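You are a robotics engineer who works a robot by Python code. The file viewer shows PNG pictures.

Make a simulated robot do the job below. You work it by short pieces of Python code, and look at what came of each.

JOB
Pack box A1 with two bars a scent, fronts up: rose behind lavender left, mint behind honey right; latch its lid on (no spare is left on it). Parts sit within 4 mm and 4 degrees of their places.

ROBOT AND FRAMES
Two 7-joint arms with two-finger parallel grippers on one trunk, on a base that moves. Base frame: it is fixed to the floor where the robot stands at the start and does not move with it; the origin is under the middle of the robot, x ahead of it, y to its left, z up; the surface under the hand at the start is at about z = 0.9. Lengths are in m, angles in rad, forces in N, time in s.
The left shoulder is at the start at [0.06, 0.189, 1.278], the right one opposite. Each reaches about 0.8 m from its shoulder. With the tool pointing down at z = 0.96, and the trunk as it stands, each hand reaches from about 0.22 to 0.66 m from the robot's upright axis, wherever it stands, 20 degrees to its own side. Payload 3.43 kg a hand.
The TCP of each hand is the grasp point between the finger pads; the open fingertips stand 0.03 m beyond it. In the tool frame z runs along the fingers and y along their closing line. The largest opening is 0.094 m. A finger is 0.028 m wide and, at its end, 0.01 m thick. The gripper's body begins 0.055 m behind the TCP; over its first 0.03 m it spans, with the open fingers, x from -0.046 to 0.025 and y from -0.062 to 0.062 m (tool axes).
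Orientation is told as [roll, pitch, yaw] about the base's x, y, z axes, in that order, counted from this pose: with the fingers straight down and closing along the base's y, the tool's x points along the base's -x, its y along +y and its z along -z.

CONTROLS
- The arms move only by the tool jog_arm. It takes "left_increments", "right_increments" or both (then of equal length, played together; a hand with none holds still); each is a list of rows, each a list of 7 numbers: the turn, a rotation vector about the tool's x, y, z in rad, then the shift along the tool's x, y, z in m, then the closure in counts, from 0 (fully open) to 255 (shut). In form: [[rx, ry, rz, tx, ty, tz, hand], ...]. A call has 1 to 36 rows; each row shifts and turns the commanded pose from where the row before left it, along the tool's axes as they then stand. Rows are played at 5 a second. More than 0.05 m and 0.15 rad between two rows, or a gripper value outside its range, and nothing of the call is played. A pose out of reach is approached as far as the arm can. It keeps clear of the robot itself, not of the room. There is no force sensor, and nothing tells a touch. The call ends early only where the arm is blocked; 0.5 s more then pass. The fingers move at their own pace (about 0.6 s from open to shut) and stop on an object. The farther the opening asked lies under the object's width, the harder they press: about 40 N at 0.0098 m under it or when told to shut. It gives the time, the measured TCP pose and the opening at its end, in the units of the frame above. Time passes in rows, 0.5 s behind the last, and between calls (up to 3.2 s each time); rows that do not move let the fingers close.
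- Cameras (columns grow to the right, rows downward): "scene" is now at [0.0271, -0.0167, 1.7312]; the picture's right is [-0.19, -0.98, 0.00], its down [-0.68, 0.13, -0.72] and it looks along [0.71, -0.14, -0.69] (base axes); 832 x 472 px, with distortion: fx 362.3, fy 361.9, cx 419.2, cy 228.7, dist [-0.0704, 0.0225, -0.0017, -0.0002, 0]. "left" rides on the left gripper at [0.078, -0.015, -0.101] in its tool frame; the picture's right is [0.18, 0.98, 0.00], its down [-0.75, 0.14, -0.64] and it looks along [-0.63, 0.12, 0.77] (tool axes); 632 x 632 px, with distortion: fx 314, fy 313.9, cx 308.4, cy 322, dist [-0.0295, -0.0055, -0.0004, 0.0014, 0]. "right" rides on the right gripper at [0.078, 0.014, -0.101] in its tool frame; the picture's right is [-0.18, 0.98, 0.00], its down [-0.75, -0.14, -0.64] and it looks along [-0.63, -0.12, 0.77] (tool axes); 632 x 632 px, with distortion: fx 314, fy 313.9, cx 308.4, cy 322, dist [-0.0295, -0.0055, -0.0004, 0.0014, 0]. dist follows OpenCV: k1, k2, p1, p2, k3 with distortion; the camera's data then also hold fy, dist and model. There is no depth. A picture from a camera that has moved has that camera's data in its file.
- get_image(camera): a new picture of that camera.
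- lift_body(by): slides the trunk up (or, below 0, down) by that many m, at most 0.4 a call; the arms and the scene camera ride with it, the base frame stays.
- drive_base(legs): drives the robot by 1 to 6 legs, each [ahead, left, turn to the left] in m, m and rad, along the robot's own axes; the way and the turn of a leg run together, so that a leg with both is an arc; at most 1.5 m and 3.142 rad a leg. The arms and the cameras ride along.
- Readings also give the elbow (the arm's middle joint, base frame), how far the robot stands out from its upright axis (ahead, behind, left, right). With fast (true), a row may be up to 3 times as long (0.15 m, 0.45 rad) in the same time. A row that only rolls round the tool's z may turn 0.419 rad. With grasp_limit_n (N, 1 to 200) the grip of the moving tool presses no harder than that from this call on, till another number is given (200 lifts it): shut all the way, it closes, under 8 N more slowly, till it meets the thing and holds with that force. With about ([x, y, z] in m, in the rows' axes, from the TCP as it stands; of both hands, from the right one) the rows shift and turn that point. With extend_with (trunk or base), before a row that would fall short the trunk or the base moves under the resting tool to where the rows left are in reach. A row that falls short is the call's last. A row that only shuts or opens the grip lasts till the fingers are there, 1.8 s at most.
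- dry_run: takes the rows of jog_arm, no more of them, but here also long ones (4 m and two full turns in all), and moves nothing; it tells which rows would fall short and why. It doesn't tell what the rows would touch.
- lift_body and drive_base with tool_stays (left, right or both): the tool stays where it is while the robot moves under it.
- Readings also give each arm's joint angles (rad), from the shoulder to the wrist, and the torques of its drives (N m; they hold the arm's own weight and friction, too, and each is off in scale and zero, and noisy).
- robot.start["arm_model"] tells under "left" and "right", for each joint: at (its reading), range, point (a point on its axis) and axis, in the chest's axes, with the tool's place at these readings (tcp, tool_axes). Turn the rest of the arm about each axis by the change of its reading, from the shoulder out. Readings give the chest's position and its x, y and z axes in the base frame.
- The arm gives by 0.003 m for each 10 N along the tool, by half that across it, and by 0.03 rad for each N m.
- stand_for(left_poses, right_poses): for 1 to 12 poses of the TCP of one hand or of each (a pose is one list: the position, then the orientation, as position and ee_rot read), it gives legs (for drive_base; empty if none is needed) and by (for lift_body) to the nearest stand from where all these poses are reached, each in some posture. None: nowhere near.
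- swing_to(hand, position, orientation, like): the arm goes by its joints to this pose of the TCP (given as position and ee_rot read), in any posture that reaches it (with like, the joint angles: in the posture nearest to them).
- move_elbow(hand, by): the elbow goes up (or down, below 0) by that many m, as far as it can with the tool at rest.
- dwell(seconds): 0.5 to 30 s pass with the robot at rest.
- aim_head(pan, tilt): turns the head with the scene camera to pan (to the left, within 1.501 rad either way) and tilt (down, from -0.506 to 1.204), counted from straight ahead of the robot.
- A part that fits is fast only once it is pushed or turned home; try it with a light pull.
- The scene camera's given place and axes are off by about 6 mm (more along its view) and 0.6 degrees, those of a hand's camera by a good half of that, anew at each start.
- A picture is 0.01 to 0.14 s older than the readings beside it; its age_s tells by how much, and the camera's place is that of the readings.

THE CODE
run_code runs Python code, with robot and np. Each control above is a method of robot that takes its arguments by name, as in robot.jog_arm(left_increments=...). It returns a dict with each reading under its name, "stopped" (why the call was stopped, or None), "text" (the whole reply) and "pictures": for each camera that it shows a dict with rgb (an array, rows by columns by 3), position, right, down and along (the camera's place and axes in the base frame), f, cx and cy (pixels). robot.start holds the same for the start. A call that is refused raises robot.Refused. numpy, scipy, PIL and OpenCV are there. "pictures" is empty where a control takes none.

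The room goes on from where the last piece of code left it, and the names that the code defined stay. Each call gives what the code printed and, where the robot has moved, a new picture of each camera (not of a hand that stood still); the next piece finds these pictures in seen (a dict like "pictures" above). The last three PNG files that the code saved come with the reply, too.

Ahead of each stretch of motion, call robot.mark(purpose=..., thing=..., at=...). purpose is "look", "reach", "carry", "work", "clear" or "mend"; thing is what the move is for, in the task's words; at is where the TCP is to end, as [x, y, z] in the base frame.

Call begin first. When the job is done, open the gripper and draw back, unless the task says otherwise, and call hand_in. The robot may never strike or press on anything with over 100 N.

Request:
begin()

```text
The code runs in /workdir/runs/start0.
time: 0.0
left_position: [0.4334, 0.1495, 1.0939]
left_ee_rot: [-0.002, 0.002, 0.0]
left_gripper_width: 0.0937
left_joint angles: [-0.106, 0.415, 0.37, 1.794, 0.0, 0.56, 0.106]
left_joint torques: [-0.36, -16.95, -5.54, -2.61, 0.08, 0.09, 0.02]
left_elbow: [0.2615, 0.1673, 1.5128]
right_position: [0.3104, -0.1602, 1.1676]
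right_ee_rot: [0.002, 0.001, 0.0]
right_gripper_width: 0.0944
right_joint angles: [-0.113, -0.007, 0.274, 2.293, 0.0, 0.579, 0.113]
right_joint torques: [-0.13, -5.78, -6.3, -3.93, -0.06, 0.0, 0.04]
right_elbow: [0.1326, -0.1799, 1.5811]
trunk travel left (down, up): [-0.85, 0.14]
robot x, y, heading: [-0.0006, 0.0005, -0.003]
stands out: [0.48, 0.23, 0.261, 0.261]
chest position: [0.001, 0.0005, 1.2767]
chest axes: [[1.0, 0.0, -0.0012], [0.0, 1.0, 0.0001], [0.0012, -0.0001, 1.0]]
head pan, tilt: [-0.192, 0.764]
at 0 s; pictures: scene, right, left
```

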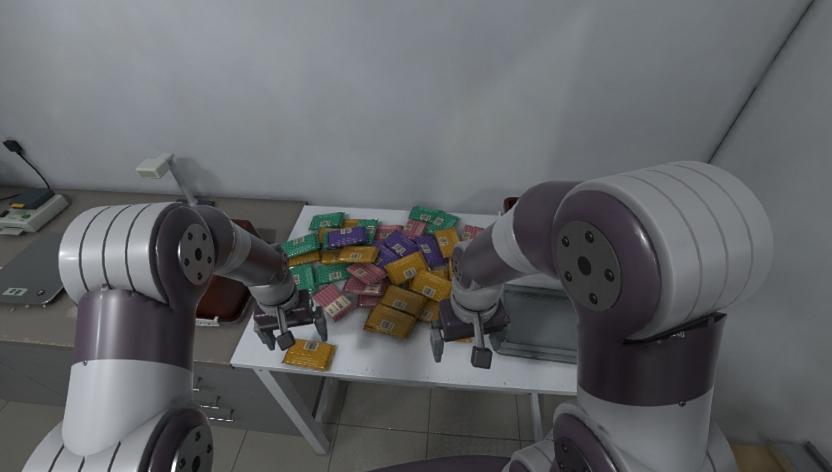

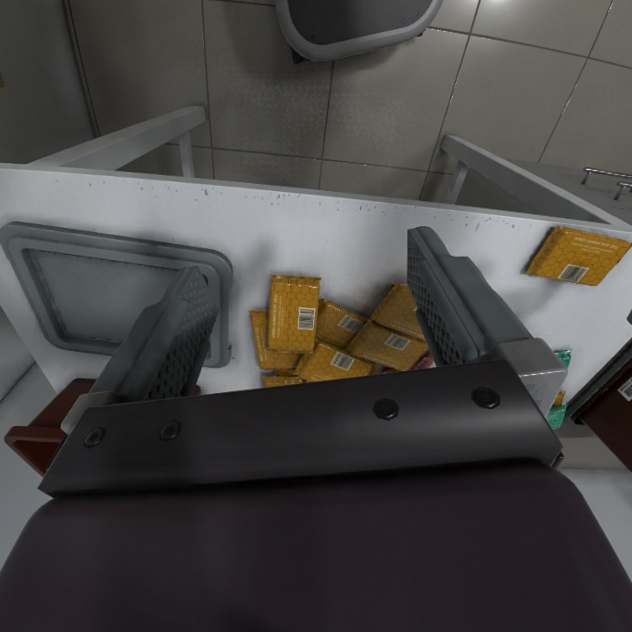

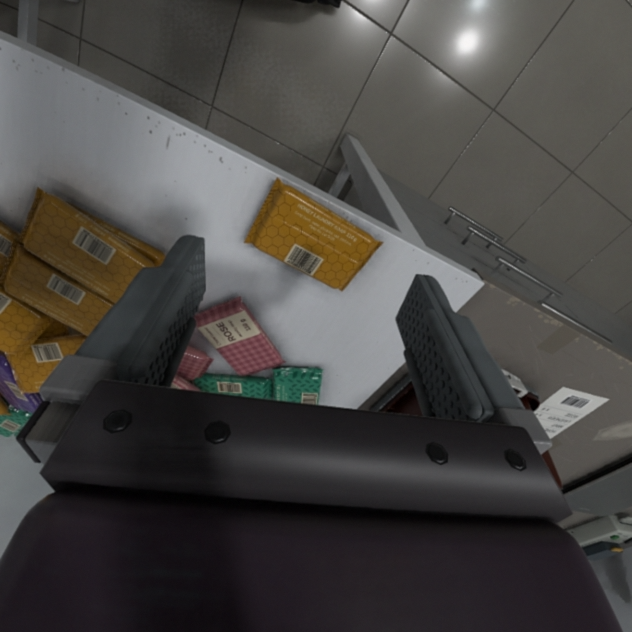

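```python
import numpy as np, cv2
from PIL import Image
st=robot.start
print({k:(v if k not in('pictures','text') else '..') for k,v in st.items()})
for k,p in st['pictures'].items():
    print(k,{a:b for a,b in p.items() if a!='rgb'})
def crop(p,box,s,name):
    im=Image.fromarray(p['rgb']).crop(box)
    im=im.resize((int(im.width*s),int(im.height*s)),Image.LANCZOS); im.save(name)
crop(st['pictures']['scene'],(200,170,620,400),4,'a.png')
```

```text
{'stopped': None, 'text': '..', 'time': 0.0, 'left_position': [0.4334, 0.1495, 1.0939], 'left_ee_rot': [-0.002, 0.002, 0.0], 'left_gripper_width': 0.0937, 'left_joint angles': [-0.106, 0.415, 0.37, 1.794, 0.0, 0.56, 0.106], 'left_joint torques': [-0.36, -16.95, -5.54, -2.61, 0.08, 0.09, 0.02], 'left_elbow': [0.2615, 0.1673, 1.5128], 'right_position': [0.3104, -0.1602, 1.1676], 'right_ee_rot': [0.002, 0.001, 0.0], 'right_gripper_width': 0.0944, 'right_joint angles': [-0.113, -0.007, 0.274, 2.293, 0.0, 0.579, 0.113], 'right_joint torques': [-0.13, -5.78, -6.3, -3.93, -0.06, 0.0, 0.04], 'right_elbow': [0.1326, -0.1799, 1.5811], 'trunk travel left (down, up)': [-0.85, 0.14], 'robot x, y, heading': [-0.0006, 0.0005, -0.003], 'stands out': [0.48, 0.23, 0.261, 0.261], 'chest position': [0.001, 0.0005, 1.2767], 'chest axes': [[1.0, 0.0, -0.0012], [0.0, 1.0, 0.0001], [0.0012, -0.0001, 1.0]], 'head pan, tilt': [-0.192, 0.764], 'pictures': '..', 'arm_model': {'left': {'at': [-0.10629, 0.41609, 0.36984, 1.7949, -0.00017, 0.56043, 0.10629], 'range': [[-2.25147, 2.25147], [-0.31416, 2.70526], [-0.45379, 1.65806], [0.03491, 2.56563], [-2.86234, 2.86234], [-2.00713, 0.95993], [-3.00197, 3.00197]], 'point': [[0.0586, 0.1889, -0.0995], [0.0584, 0.1889, 0.0005], [0.1221, 0.1821, 0.1458], [0.258, 0.1676, 0.2336], [0.333, 0.1596, 0.1788], [0.4305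, 0.1492, 0.0232], [0.4306, 0.1492, -0.0468]], 'axis': [[-0.0012, 0.0001, 1.0], [0.1061, 0.9944, 0.0001], [0.1061, 0.9944, 0.0001], [0.1061, 0.9944, 0.0001], [-0.5298, 0.0564, 0.8463], [0.1061, 0.9944, 0.0001], [-0.0015, 0.0, 1.0]], 'slides': [False, False, False, False, False, False, False], 'tcp': [0.4308, 0.1492, -0.1818], 'tool_axes': [[-1.0, 0.0, -0.0015], [0.0, 1.0, 0.0], [0.0015, 0.0, -1.0]]}, 'right': {'at': [-0.11432, -0.00716, 0.27489, 2.29371, 0.0, 0.58015, 0.11414], 'range': [[-2.25147, 2.25147], [-0.31416, 2.70526], [-0.45379, 1.65806], [0.03491, 2.56563], [-2.86234, 2.86234], [-2.00713, 0.95993], [-3.00197, 3.00197]], 'point': [[0.0586, -0.1888, -0.0995], [0.0584, -0.1888, 0.0005], [0.0571, -0.1889, 0.1592], [0.1319, -0.1803, 0.3033], [0.2079, -0.1716, 0.25], [0.3082, -0.1601, 0.0963], [0.3083, -0.1601, 0.0263]], 'axis': [[0.0012, -0.0001, -1.0], [-0.114, 0.9935, -0.0002], [-0.114, 0.9935, -0.0002], [-0.114, 0.9935, -0.0002], [0.5457, 0.0625, -0.8357], [-0.1141, 0.9935, -0.0002], [0.0014, -0.0001, -1.0]], 'slides': [False, False, False, False, False, False, False], 'tcp': [0.3085, -0.1601, -0.1087], 'tool_axes': [[-1.0, -0.0001, -0.0014], [-0.0001, 1.0, -0.0001], [0.0014, -0.0001, -1.0]]}}}
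scene {'position': array([ 0.0271, -0.0167,  1.7312]), 'right': array([-1.913e-01, -9.815e-01,  2.000e-04]), 'down': array([-0.6797,  0.1324, -0.7214]), 'along': array([ 0.7081, -0.1381, -0.6925]), 'f': 362.3, 'cx': 419.2, 'cy': 228.7, 'fy': 361.9, 'dist': array([-0.0704,  0.0225, -0.0017, -0.0002,  0.    ]), 'model': 'radial', 'age_s': 0.033}
right {'position': array([ 0.2348, -0.1453,  1.2692]), 'right': array([1.842e-01, 9.829e-01, 3.000e-04]), 'down': array([ 0.754 , -0.1415,  0.6414]), 'along': array([ 0.6305, -0.118 , -0.7672]), 'f': 314.0, 'cx': 308.4, 'cy': 322.0, 'fy': 313.9, 'dist': array([-0.0295, -0.0055, -0.0004,  0.0014,  0.    ]), 'model': 'radial', 'age_s': 0.04}
left {'position': array([0.3564, 0.1359, 1.1952]), 'right': array([-0.1843,  0.9829,  0.001 ]), 'down': array([0.7552, 0.1409, 0.6402]), 'along': array([ 0.6291,  0.1187, -0.7682]), 'f': 314.0, 'cx': 308.4, 'cy': 322.0, 'fy': 313.9, 'dist': array([-0.0295, -0.0055, -0.0004,  0.0014,  0.    ]), 'model': 'radial', 'age_s': 0.022}
at 0 s; pictures: a.png
```

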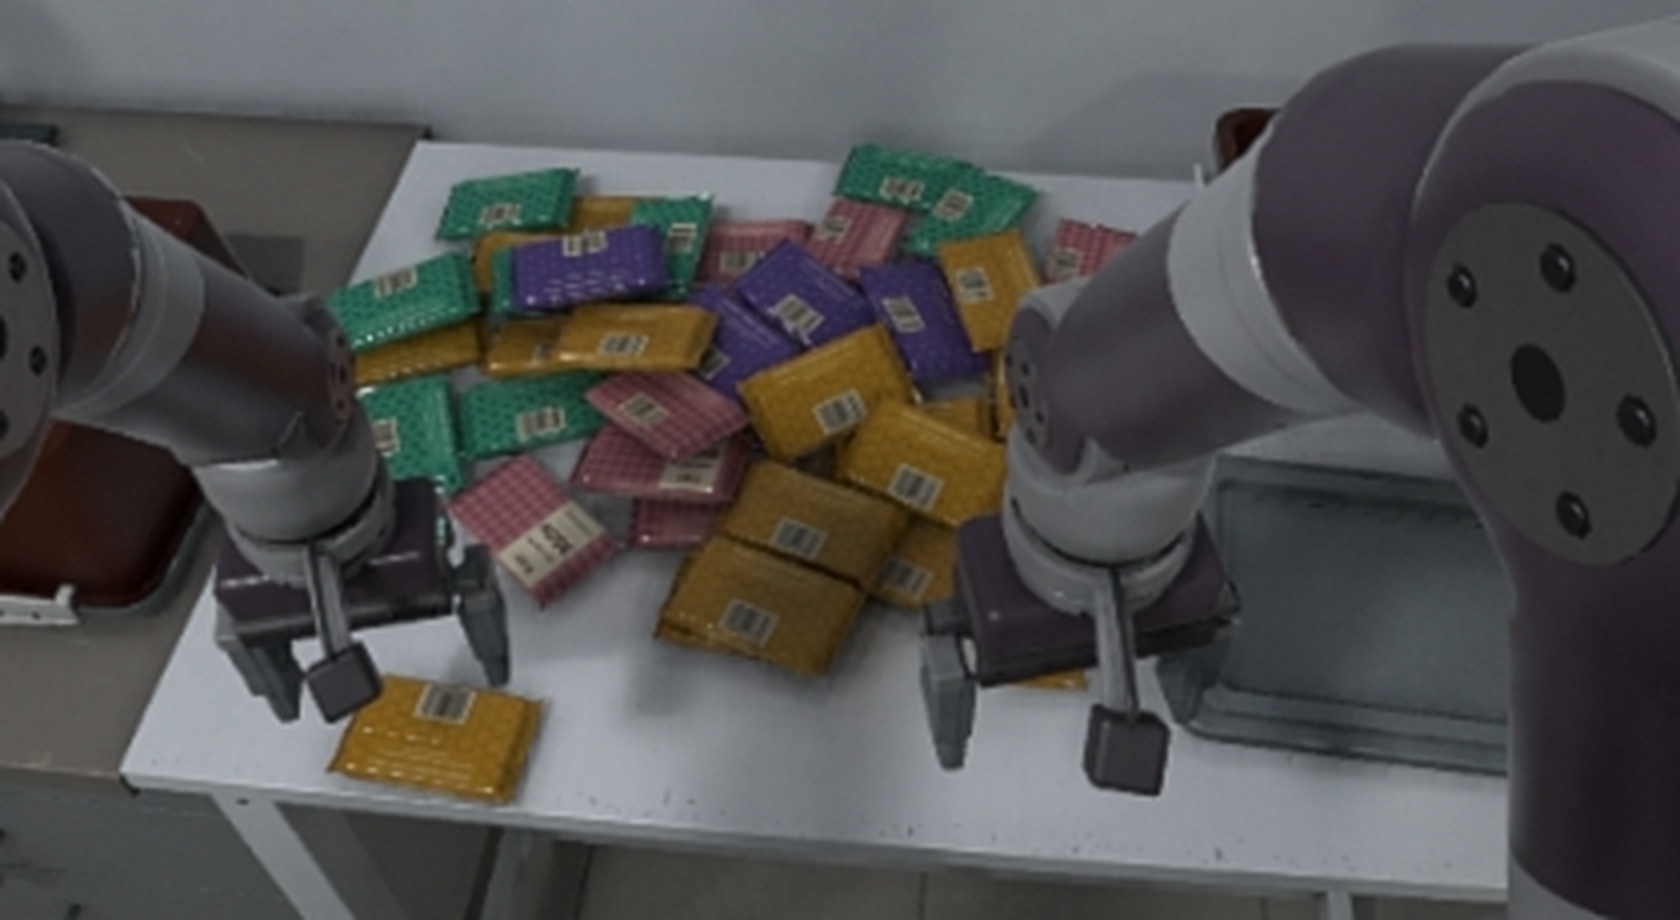

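```python
from scipy.spatial.transform import Rotation as Rot
def Kd(p):
    return np.array([[p['f'],0,p['cx']],[0,p['fy'],p['cy']],[0,0,1.]]),np.array(p['dist'],float)
def Rc(p):
    M=np.array([p['right'],p['down'],p['along']],float).T
    u,s,v=np.linalg.svd(M); return u@v
def ray(p,uv):
    K,d=Kd(p); n=cv2.undistortPointsIter(np.array(uv,float).reshape(-1,1,2),K,d,None,None,(3,50,1e-9)).reshape(-1,2)
    r=np.c_[n,np.ones(len(n))]@Rc(p).T
    return r/np.linalg.norm(r,axis=1,keepdims=True)
def onz(p,uv,z):
    r=ray(p,uv); o=np.array(p['position']); t=(z-o[2])/r[:,2]
    return o+r*t[:,None]
def proj(p,X):
    X=np.array(X,float).reshape(-1,3); K,d=Kd(p)
    c=(X-np.array(p['position']))@Rc(p)
    uv,_=cv2.projectPoints(c.reshape(-1,1,3),np.zeros(3),np.zeros(3),K,d)
    return uv.reshape(-1,2)
def tri(obs):
    A=np.zeros((3,3));b=np.zeros(3)
    for p,uv in obs:
        r=ray(p,[uv])[0]; M=np.eye(3)-np.outer(r,r); A+=M; b+=M@np.array(p['position'])
    X=np.linalg.solve(A,b)
    return X,[np.round(proj(p,X)[0]-np.array(uv),1) for p,uv in obs]
def ortho(p,x0,x1,y0,y1,z,res=0.001):
    # top view: up=+x, left=+y
    xs=np.arange(x1,x0,-res); ys=np.arange(y1,y0,-res)
    Xg,Yg=np.meshgrid(xs,ys,indexing='ij')
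    P=np.c_[Xg.ravel(),Yg.ravel(),np.full(Xg.size,z)]
    c=(P-np.array(p['position']))@Rc(p)
    x=c[:,0]/c[:,2]; y=c[:,1]/c[:,2]; r2=x*x+y*y; k1,k2,p1,p2,k3=p['dist']
    f=1+k1*r2+k2*r2*r2+k3*r2**3
    u=(x*f+2*p1*x*y+p2*(r2+2*x*x))*p['f']+p['cx']; v=(y*f+p1*(r2+2*y*y)+2*p2*x*y)*p['fy']+p['cy']
    bad=(c[:,2]<=0)|(r2>2.6); u[bad]=-10; v[bad]=-10
    return cv2.remap(p['rgb'],u.reshape(Xg.shape).astype('f4'),v.reshape(Xg.shape).astype('f4'),cv2.INTER_CUBIC)
np.set_printoptions(precision=4,suppress=True,linewidth=150)
P0=st['pictures']
print(tri([(P0['scene'],(231,363)),(P0['left'],(483,283))]))
print(tri([(P0['scene'],(283,362)),(P0['left'],(382,243)),(P0['right'],(631,241))]))
print(onz(P0['scene'],[(231,363),(304,205),(500,215),(576,392),(497,354),(576,362),(505,283),(506,198)],0.9))
print(onz(P0['right'],[(0,163),(630,222),(3,225),(230,255),(230,365),(48,350),(8,435)],0.9))
crop(P0['right'],(0,150,316,500),3,'b.png')
crop(P0['scene'],(0,120,300,400),4,'c.png')
crop(P0['left'],(316,280,632,600),3,'d.png')
```

```text
(array([0.5002, 0.3569, 0.9053]), [array([-0.3, -1.3]), array([ 0.2, -3. ])])
(array([0.4788, 0.2324, 0.904 ]), [array([-0.8, -0.1]), array([-1.3, -1.6]), array([-0.2,  0.7])])
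[[ 0.4996  0.358   0.9   ]
 [ 1.076   0.199   0.9   ]
 [ 0.8907 -0.4701  0.9   ]
 [ 0.2756 -0.4319  0.9   ]
 [ 0.4032 -0.2849  0.9   ]
 [ 0.3431 -0.4672  0.9   ]
 [ 0.6077 -0.3818  0.9   ]
 [ 0.9753 -0.5245  0.9   ]]
[[ 0.2468 -0.4991  0.9   ]
 [ 0.4521  0.2233  0.9   ]
 [ 0.3104 -0.552   0.9   ]
 [ 0.4073 -0.2817  0.9   ]
 [ 0.6088 -0.3539  0.9   ]
 [ 0.5176 -0.6508  0.9   ]
 [ 0.7477 -0.9579  0.9   ]]
at 0 s; pictures: b.png, c.png, d.png
```

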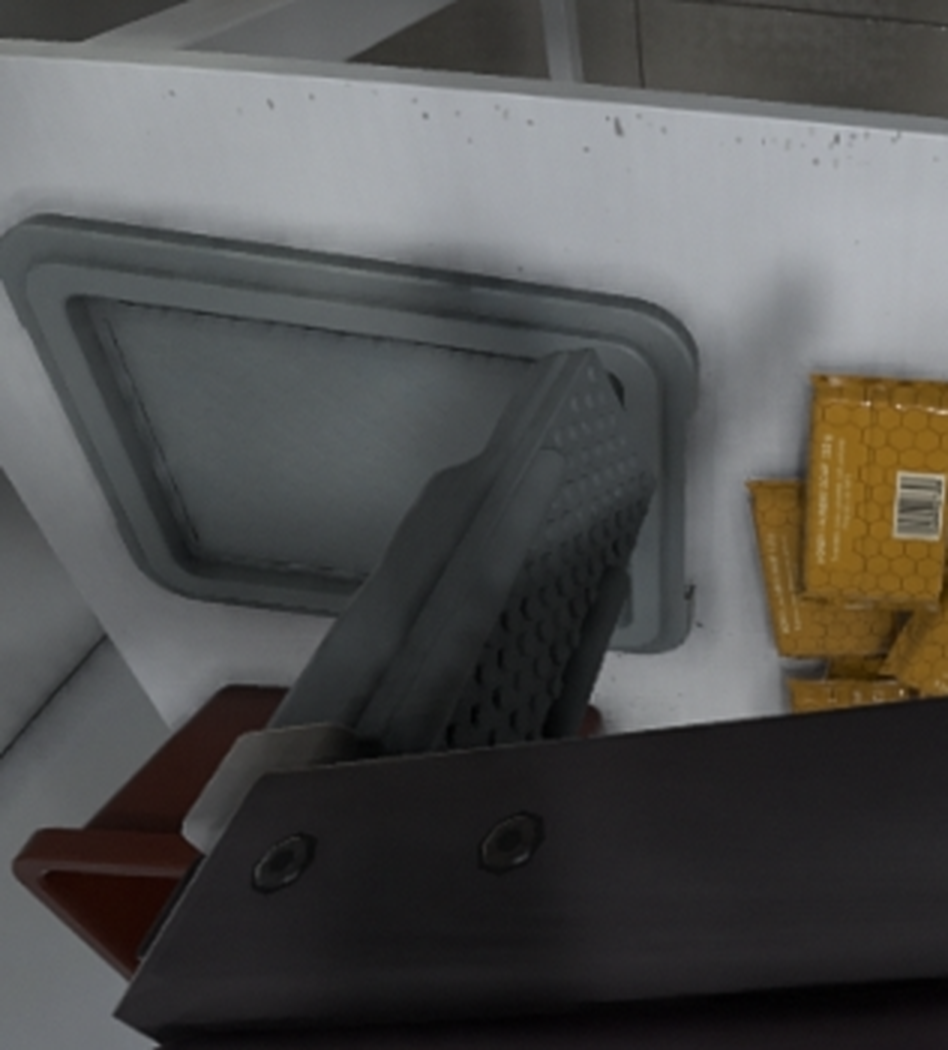

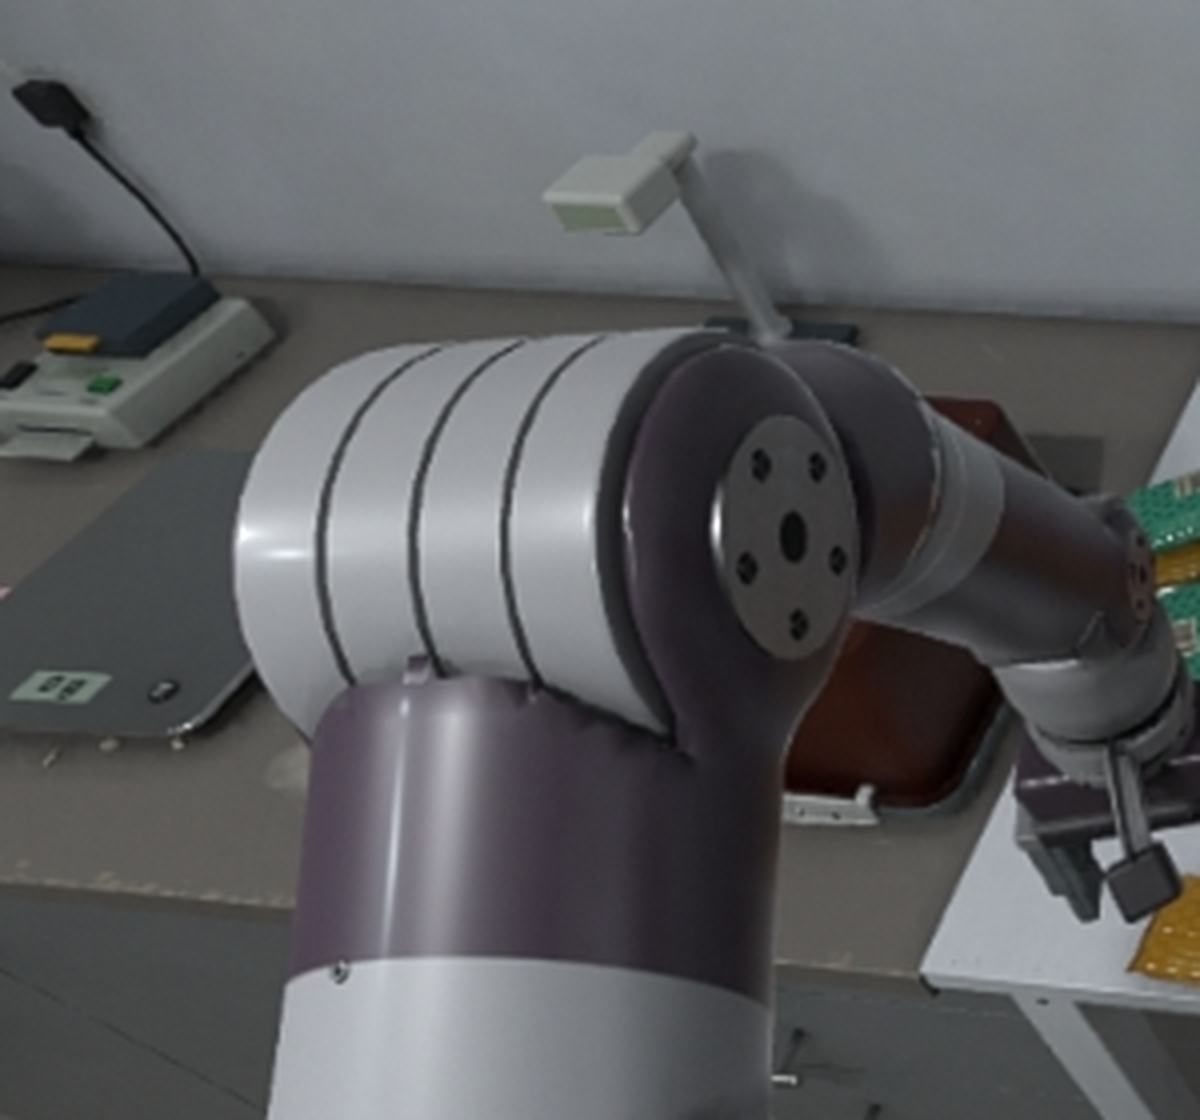

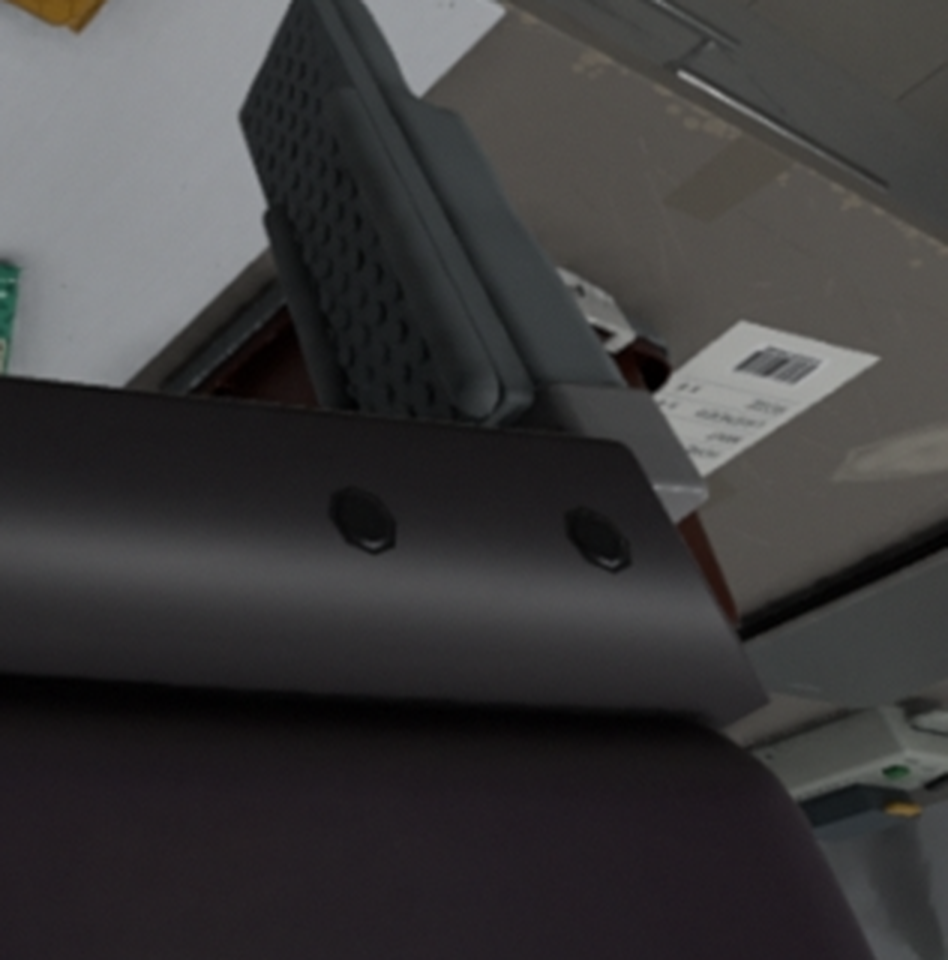

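```python
a=np.array([0.4996,0.358]);b=np.array([0.2468,-0.4991]); d=(a-b)/np.linalg.norm(a-b)
TH=np.arctan2(-d[0],d[1]); print(TH)
U=np.array([np.cos(TH),np.sin(TH),0]);V=np.array([-np.sin(TH),np.cos(TH),0]);Z=np.array([0,0,1.])
TM=np.array([U,V,Z])
def T(X): return np.array(X)@TM.T
def B(X): return np.array(X)@TM
print('table right edge',T(onz(P0['right'],[(0,305),(55,392)],0.9)))
print('base front',[T(onz(P0['right'],[(305,58),(340,59),(420,34),(278,10)],z)) for z in (0.2,0.3)])
print('legs',T(onz(P0['right'],[(203,110),(447,138)],0.0)))
print('wall',T(onz(P0['right'],[(70,0),(100,135)],0.0)))
print('bar',T(onz(P0['left'],[(277,179),(382,243),(343,289),(246,241)],0.912)))
def orthoT(p,u0,u1,v0,v1,z,res=0.001):
    q=dict(p); q['position']=T(p['position'])
    for k in('right','down','along'): q[k]=T(p[k])
    return ortho(q,u0,u1,v0,v1,z,res)
def grid(im,u0,u1,v0,v1,res,step=0.05):
    im=im.copy()
    for u in np.arange(np.ceil(u0/step)*step,u1,step):
        r=int(round((u1-u)/res)); cv2.line(im,(0,r),(12,r),(255,255,0),1); cv2.putText(im,'%.2f'%u,(14,r+4),0,0.4,(255,255,0),1)
        for v in np.arange(np.ceil(v0/step)*step,v1,step):
            c=int(round((v1-v)/res)); cv2.drawMarker(im,(c,r),(255,255,0),cv2.MARKER_CROSS,5,1)
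    for v in np.arange(np.ceil(v0/step)*step,v1,step):
        c=int(round((v1-v)/res)); cv2.putText(im,'%.2f'%v,(c-16,12),0,0.4,(255,255,0),1)
    return im
def top(p,u0,u1,v0,v1,z,res,name,step=0.05):
    Image.fromarray(grid(orthoT(p,u0,u1,v0,v1,z,res),u0,u1,v0,v1,res,step)).save(name)
top(P0['scene'],0.35,1.05,-0.3,0.6,0.94,0.0006,'a.png')
top(P0['right'],0.3,1.0,-0.6,0.5,0.92,0.0008,'b.png')
top(P0['left'],0.3,0.9,0.0,0.9,0.92,0.0006,'c.png')
```

```text
-0.28681558613716
table right edge [[ 0.5877 -0.5134  0.9   ]
 [ 0.8007 -0.5156  0.9   ]]
base front [array([[ 0.2515, -0.0841,  0.2   ],
       [ 0.2442,  0.0083,  0.2   ],
       [ 0.1698,  0.2038,  0.2   ],
       [ 0.162 , -0.1601,  0.2   ]]), array([[ 0.2529, -0.083 ,  0.3   ],
       [ 0.2462,  0.0007,  0.3   ],
       [ 0.1789,  0.1779,  0.3   ],
       [ 0.1718, -0.1519,  0.3   ]])]
legs [[ 0.4208 -0.4191  0.    ]
 [ 0.4188  0.4402  0.    ]]
wall [[ 0.1575 -0.7959  0.    ]
 [ 0.5275 -0.7993  0.    ]]
bar [[0.3839 0.2424 0.912 ]
 [0.3918 0.357  0.912 ]
 [0.4552 0.3509 0.912 ]
 [0.4499 0.2384 0.912 ]]
at 0 s; pictures: a.png, b.png, c.png
```

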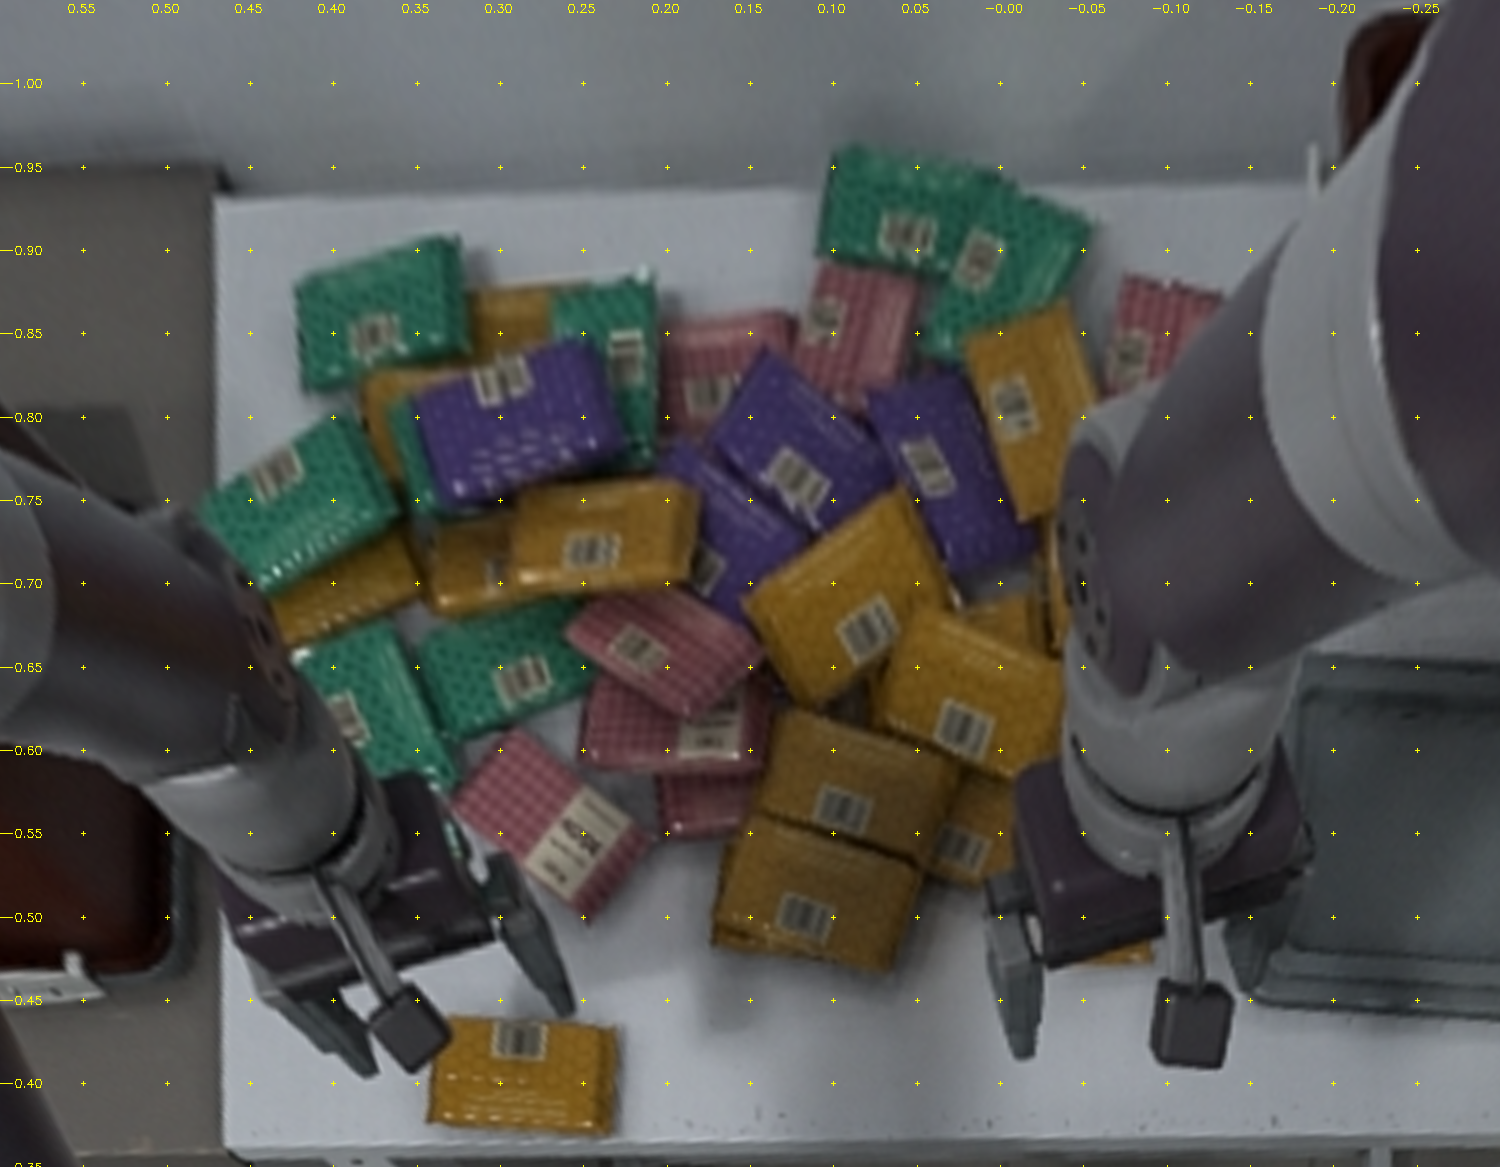

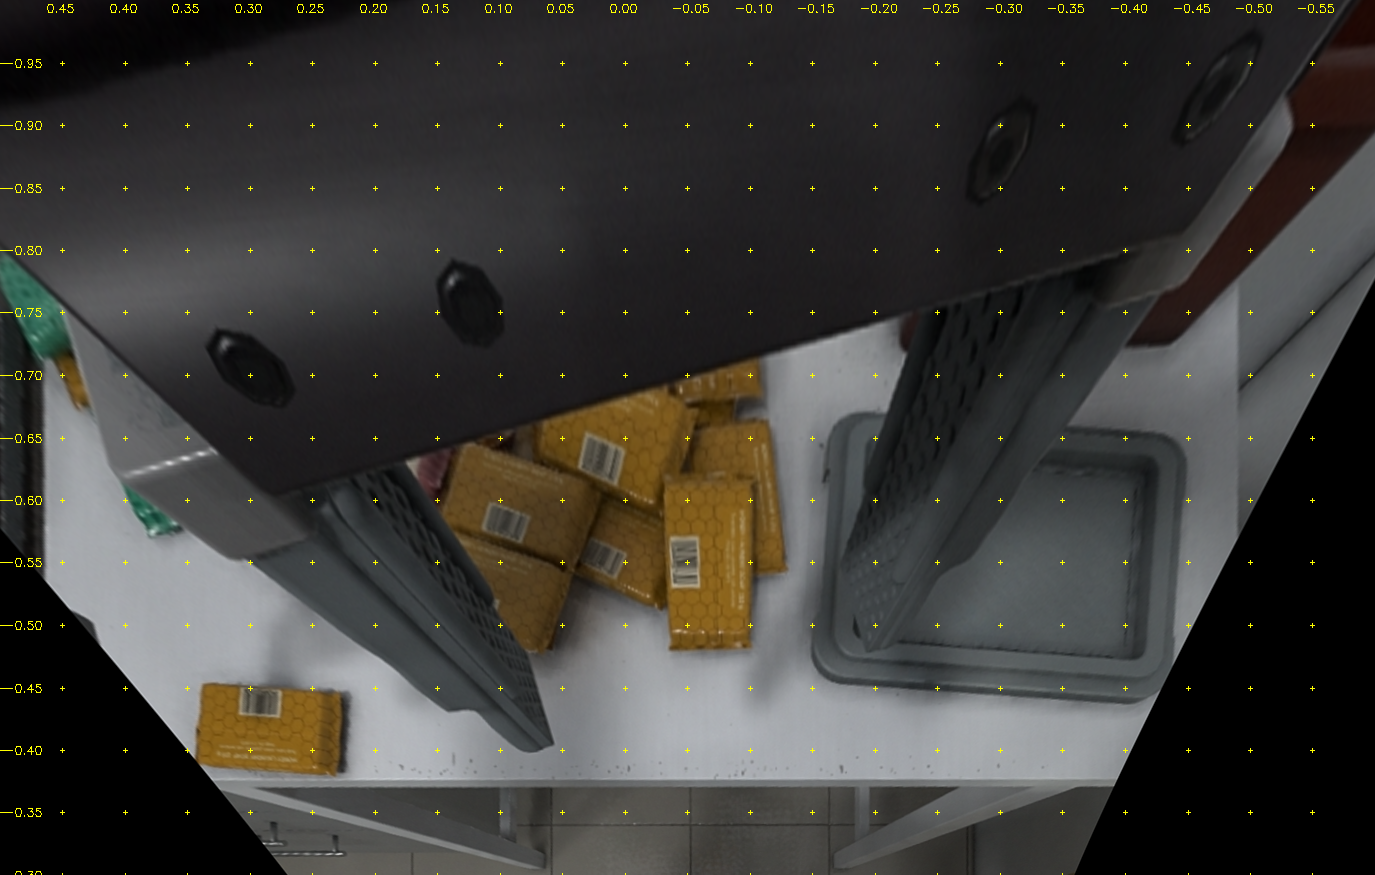

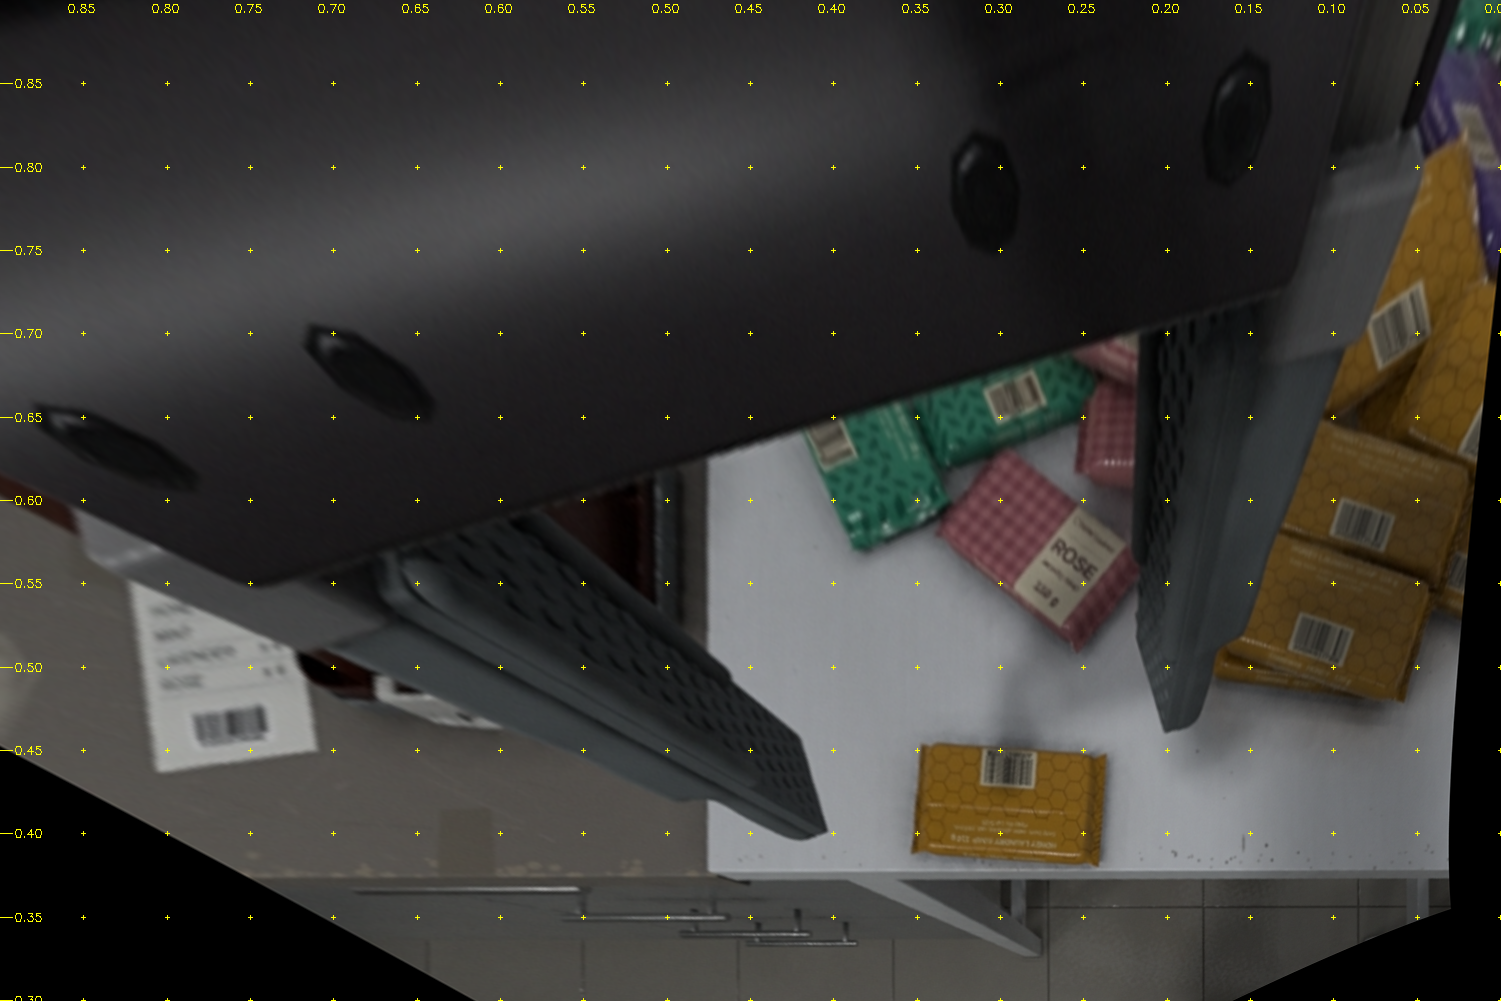

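```python
R0=np.diag([-1.,1,-1])
S=dict(robot.start)
def upd(r):
    for k,v in r.items():
        if k not in('pictures',): S[k]=v
    return r
def pose(h):   # in table frame
    return T(S[h+'_position']), TM@Rot.from_euler('xyz',S[h+'_ee_rot']).as_matrix()@R0
def RT(yaw=0,pitch=0,roll=0):  # degrees, table frame
    return Rot.from_euler('xyz',[roll,pitch,yaw],degrees=True).as_matrix()@R0
def eul(R): return Rot.from_matrix(R@R0.T).as_euler('xyz',degrees=True)[::-1]
def basepose(p,R): return list(B(p)),list(Rot.from_matrix(TM.T@R@R0.T).as_euler('xyz'))
G={'left':0,'right':0}
def cnt(w): return float(np.clip(255*(1-w/0.094),0,255))
def seg(p0,Ra,g0,p1,Rb,g1,n):
    rv=Rot.from_matrix(Ra.T@Rb).as_rotvec()
    return [(p0+(p1-p0)*s,Ra@Rot.from_rotvec(rv*s).as_matrix(),g0+(g1-g0)*s) for s in np.arange(1,n+1)/n]
def path(h,wps,start=None):
    # wps: (p,R,g,step)   None keeps
    p,R=pose(h) if start is None else start[:2]; g=G[h] if start is None else start[2]; out=[]
    for w in wps:
        p1=p if w[0] is None else np.array(w[0],float); R1=R if w[1] is None else w[1]
        g1=g if len(w)<3 or w[2] is None else w[2]; stp=w[3] if len(w)>3 else 0.04
        if isinstance(stp,int): n=stp
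        else: n=max(1,int(np.ceil(max(np.linalg.norm(p1-p)/stp,Rot.from_matrix(R.T@R1).magnitude()/0.14))))
        out+=seg(p,R,g,p1,R1,g1,n); p,R,g=p1,R1,g1
    return out
def torows(h,pts):
    p,R=pose(h); rows=[]
    for q,Q,g in pts:
        rows.append([float(x) for x in list(Rot.from_matrix(R.T@Q).as_rotvec())+list(R.T@(q-p))+[g]]); p,R=q,Q
    return rows
def show(hs=('left','right')):
    for h in hs:
        p,R=pose(h); print(h,p,'ypr',np.round(eul(R),1),'w',S[h+'_gripper_width'],'q',S[h+'_joint angles'])
def go(L=None,Rr=None,dry=False,**kw):
    P={k:v for k,v in(('left',L),('right',Rr)) if v}
    n=max(len(v) for v in P.values())
    for k in P: P[k]=P[k]+[P[k][-1]]*(n-len(P[k]))
    rows={k:torows(k,v) for k,v in P.items()}
    if dry:
        for k in rows:
            rr=rows[k]
            if len(rr)>36:
                idx=np.unique(np.round(np.linspace(0,len(rr)-1,36)).astype(int)); rr=torows(k,[P[k][i] for i in idx])
            r=robot.dry_run(**{k+'_increments':rr}); print(k,n,r['text'][:600])
        return
    for i in range(0,n,36):
        r=upd(robot.jog_arm(**{k+'_increments':v[i:i+36] for k,v in rows.items()},**kw))
        if r['stopped']: print('STOPPED',r['stopped']); print(r['text']); break
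    for k in P:
        G[k]=P[k][-1][2]; p,R=pose(k)
        print(k,'err mm',np.round((p-P[k][-1][0])*1000,1),'deg',np.round(np.degrees(Rot.from_matrix(R@P[k][-1][1].T).as_rotvec()),2))
    show(list(P)); return r
def mark(purpose,thing,at): robot.mark(purpose=purpose,thing=thing,at=[float(x) for x in B(at)])
show()
Lp=path('left',[([0.36,0.52,1.25],RT(5))]); Rp=path('right',[([0.47,-0.30,1.27],RT(0))])
go(Lp,Rp,dry=True)
```

```text
left [0.3734 0.266  1.0939] ypr [16.4  0.1 -0.1] w 0.0937 q [-0.106, 0.415, 0.37, 1.794, 0.0, 0.56, 0.106]
right [ 0.343  -0.0658  1.1676] ypr [16.4  0.1  0.1] w 0.0944 q [-0.113, -0.007, 0.274, 2.293, 0.0, 0.579, 0.113]
left 8 left hand would fall short: row 6, 7, 8 (row 6: joint 6 at its end (1 is at the shoulder); short by 0.014 m and 0.0 rad; the last pose is in reach with the trunk moved by 0.1 m; with extend_with the robot looks for a place from which the rows are in reach)
right 8 right hand would fall short: row 7, 8 (row 7: joint 6 at its end (1 is at the shoulder); short by 0.019 m and 0.017 rad; the last pose is in reach with the trunk moved by 0.05 m; with extend_with the robot looks for a place from which the rows are in reach)
at 0 s; pictures: scene
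```

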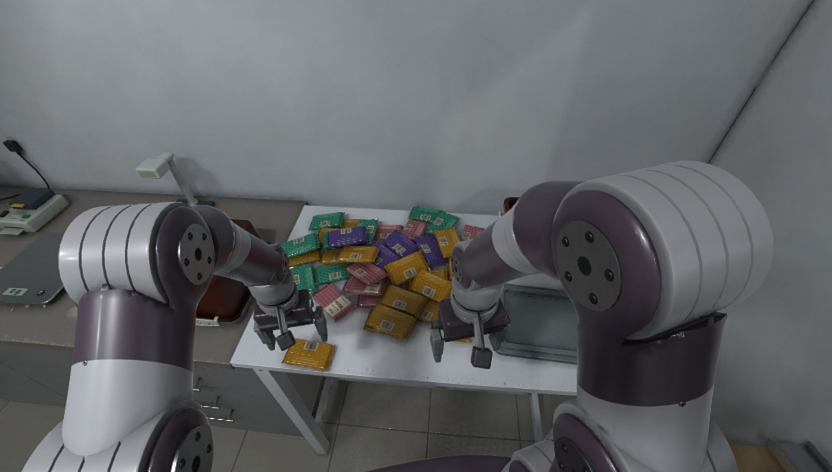

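```python
from scipy.optimize import least_squares
AM=robot.start['arm_model']
def fk_chest(h,q,allp=False):
    m=AM[h]; Rm=np.eye(3); t=np.zeros(3); pts=[]
    for i in range(7):
        p=np.array(m['point'][i]); ax=np.array(m['axis'][i]); ax=ax/np.linalg.norm(ax)
        pts.append(Rm@p+t)
        Ri=Rot.from_rotvec(ax*(q[i]-m['at'][i])).as_matrix()
        t=t+Rm@(p-Ri@p); Rm=Rm@Ri
    P=Rm@np.array(m['tcp'])+t; Q=Rm@np.array(m['tool_axes']).T
    return (P,Q,np.array(pts)) if allp else (P,Q)
def chest():
    return T(S['chest position']), TM@np.array(S['chest axes']).T
def stand(u,v,z=1.2767,yaw=0): return np.array([u,v,z]),Rot.from_euler('z',yaw,degrees=True).as_matrix()
def ik(h,p,R,q0=None,ch=None,mg=0.03):
    c,C=chest() if ch is None else ch
    pc=C.T@(np.array(p)-c); Rl=C.T@R
    rg=np.array(AM[h]['range']); lo=rg[:,0]+mg; hi=rg[:,1]-mg
    q0=np.clip(np.array(S[h+'_joint angles'] if q0 is None else q0,float),lo+1e-4,hi-1e-4)
    def f(q):
        P,Q=fk_chest(h,q)
        return np.r_[(P-pc),0.2*Rot.from_matrix(Q@Rl.T).as_rotvec(),0.002*(q-q0)]
    r=least_squares(f,q0,bounds=(lo,hi),max_nfev=60)
    e=f(r.x); return r.x,np.linalg.norm(e[:3]),np.degrees(np.linalg.norm(e[3:6])/0.2)
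print(ik('left',[0.36,0.52,1.2],RT(5,-15)),ik('right',[0.47,-0.30,1.24],RT(0,-10)))
Lp=path('left',[([0.38,0.54,1.2],RT(5,-15))]); Rp=path('right',[([0.50,-0.30,1.24],RT(0,-10))])
go(Lp,Rp,dry=True)
```

```text
(array([ 0.5197,  0.4555,  0.2191,  1.4958,  0.2428,  0.7871, -0.8753]), np.float64(1.7520397104096986e-05), np.float64(0.013869210793336004)) (array([ 0.6846,  0.1909,  0.126 ,  1.8832,  0.0954,  0.7828, -0.4601]), np.float64(1.977437595836892e-05), np.float64(0.010379330387676777))
left 8 every row is in reach
right 8 every row is in reach
at 0 s; pictures: scene
```

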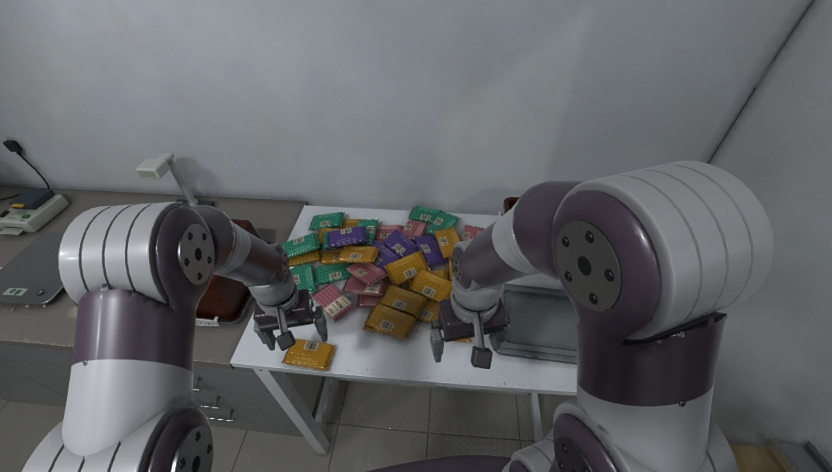

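```python
mark('look','box A1',[0.50,-0.30,1.24])
r=go(Lp,Rp)
print(r['text'])
```

```text
left err mm [-3.7 -0.1 -2.4] deg [ 0.29 -0.16  0.05]
right err mm [-0.3  3.5  1. ] deg [-0.06 -0.14  0.09]
left [0.3763 0.5399 1.1976] ypr [  5.  -15.2   0.3] w 0.0937 q [0.524, 0.546, 0.183, 1.391, 0.232, 0.833, -0.864]
right [ 0.4997 -0.2965  1.241 ] ypr [  0.1 -10.1  -0.1] w 0.0944 q [0.649, 0.258, 0.124, 1.784, 0.086, 0.812, -0.419]
time: 2.9
left_position: [0.5137, 0.4114, 1.1976]
left_ee_rot: [0.005, -0.265, -0.2]
left_gripper_width: 0.0937
left_joint angles: [0.524, 0.546, 0.183, 1.391, 0.232, 0.833, -0.864]
left_joint torques: [-0.32, -20.14, -6.66, -4.23, 0.19, -0.12, 0.03]
left_elbow: [0.2455, 0.2964, 1.5069]
right_position: [0.3954, -0.4258, 1.241]
right_ee_rot: [-0.001, -0.177, -0.285]
right_gripper_width: 0.0944
right_joint angles: [0.649, 0.258, 0.124, 1.784, 0.086, 0.812, -0.419]
right_joint torques: [0.29, -9.41, -8.44, -5.65, -0.03, -0.14, 0.0]
right_elbow: [0.1656, -0.2655, 1.5668]
left joints allow a turn about the tool's z of: [2.094, -3.84]
right joints allow a turn about the tool's z of: [3.316, -2.443]
trunk travel left (down, up): [-0.85, 0.14]
robot x, y, heading: [-0.0006, 0.0005, -0.003]
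stands out: [0.546, 0.23, 0.478, 0.49]
chest position: [0.0012, 0.0007, 1.2767]
chest axes: [[1.0, 0.0, -0.0014], [0.0, 1.0, -0.0001], [0.0014, 0.0001, 1.0]]
head pan, tilt: [-0.192, 0.764]
at 3 s; pictures: scene, right, left
```

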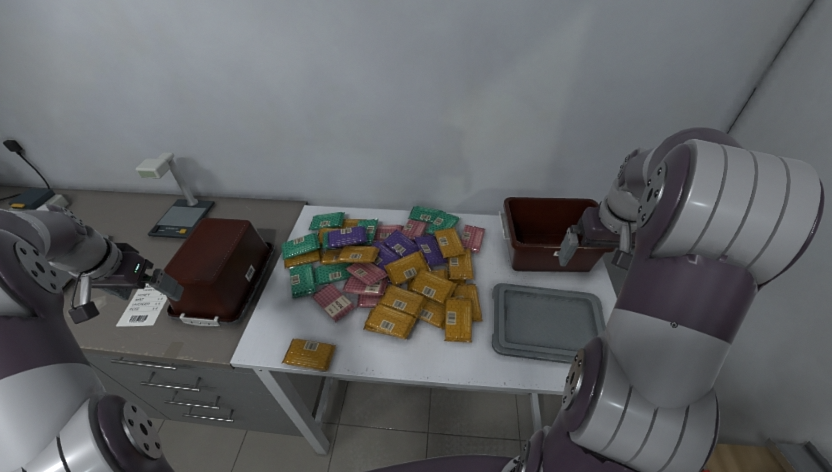

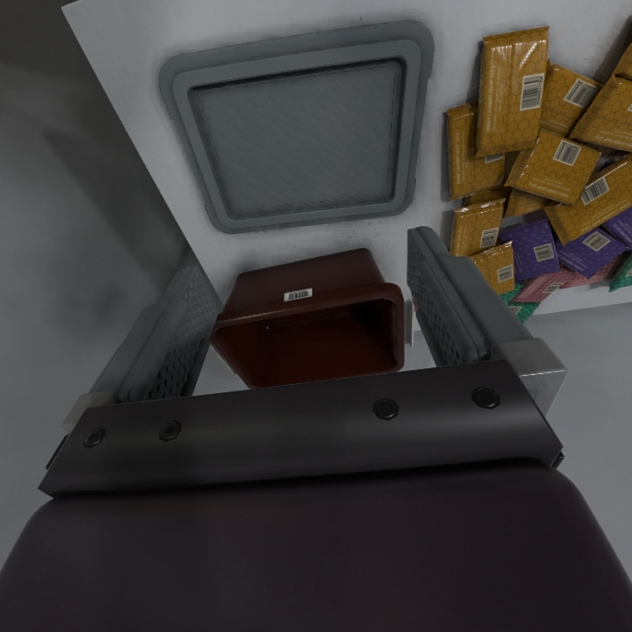

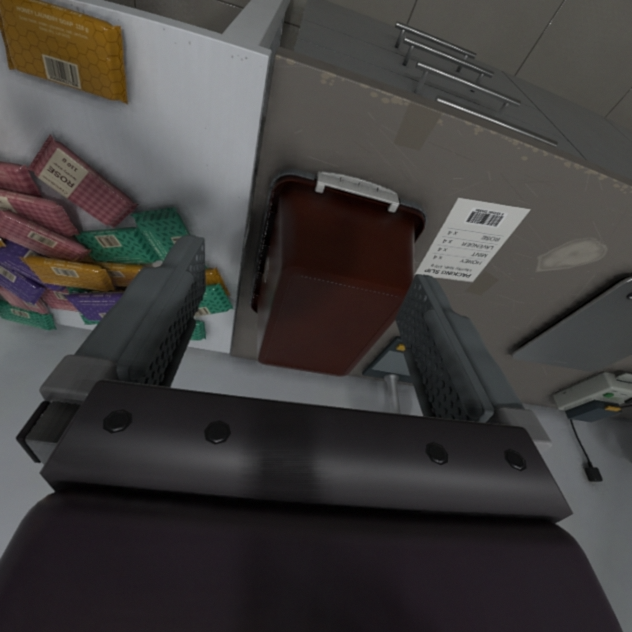

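```python
P1=dict(seen)
def cropr(p,box,s,name,gain=1.0,gamma=1.0):
    im=Image.fromarray((255*np.clip(gain*(p['rgb']/255.)**gamma,0,1)).astype('u1')).crop(box).rotate(180)
    im=im.resize((int(im.width*s),int(im.height*s)),Image.LANCZOS); im.save(name)
def cropg(p,box,s,name,gain=1.0,gamma=1.0):
    im=Image.fromarray((255*np.clip(gain*(p['rgb']/255.)**gamma,0,1)).astype('u1')).crop(box)
    im=im.resize((int(im.width*s),int(im.height*s)),Image.LANCZOS); im.save(name)
cropr(P1['right'],(190,230,440,400),6,'a.png',1.2,0.6)
cropr(P1['left'],(240,150,540,390),5,'b.png',1.1,0.7)
cropg(P1['scene'],(470,180,630,380),6,'c.png',1.1,0.6)
```

```text
at 3 s; pictures: a.png, b.png, c.png
```

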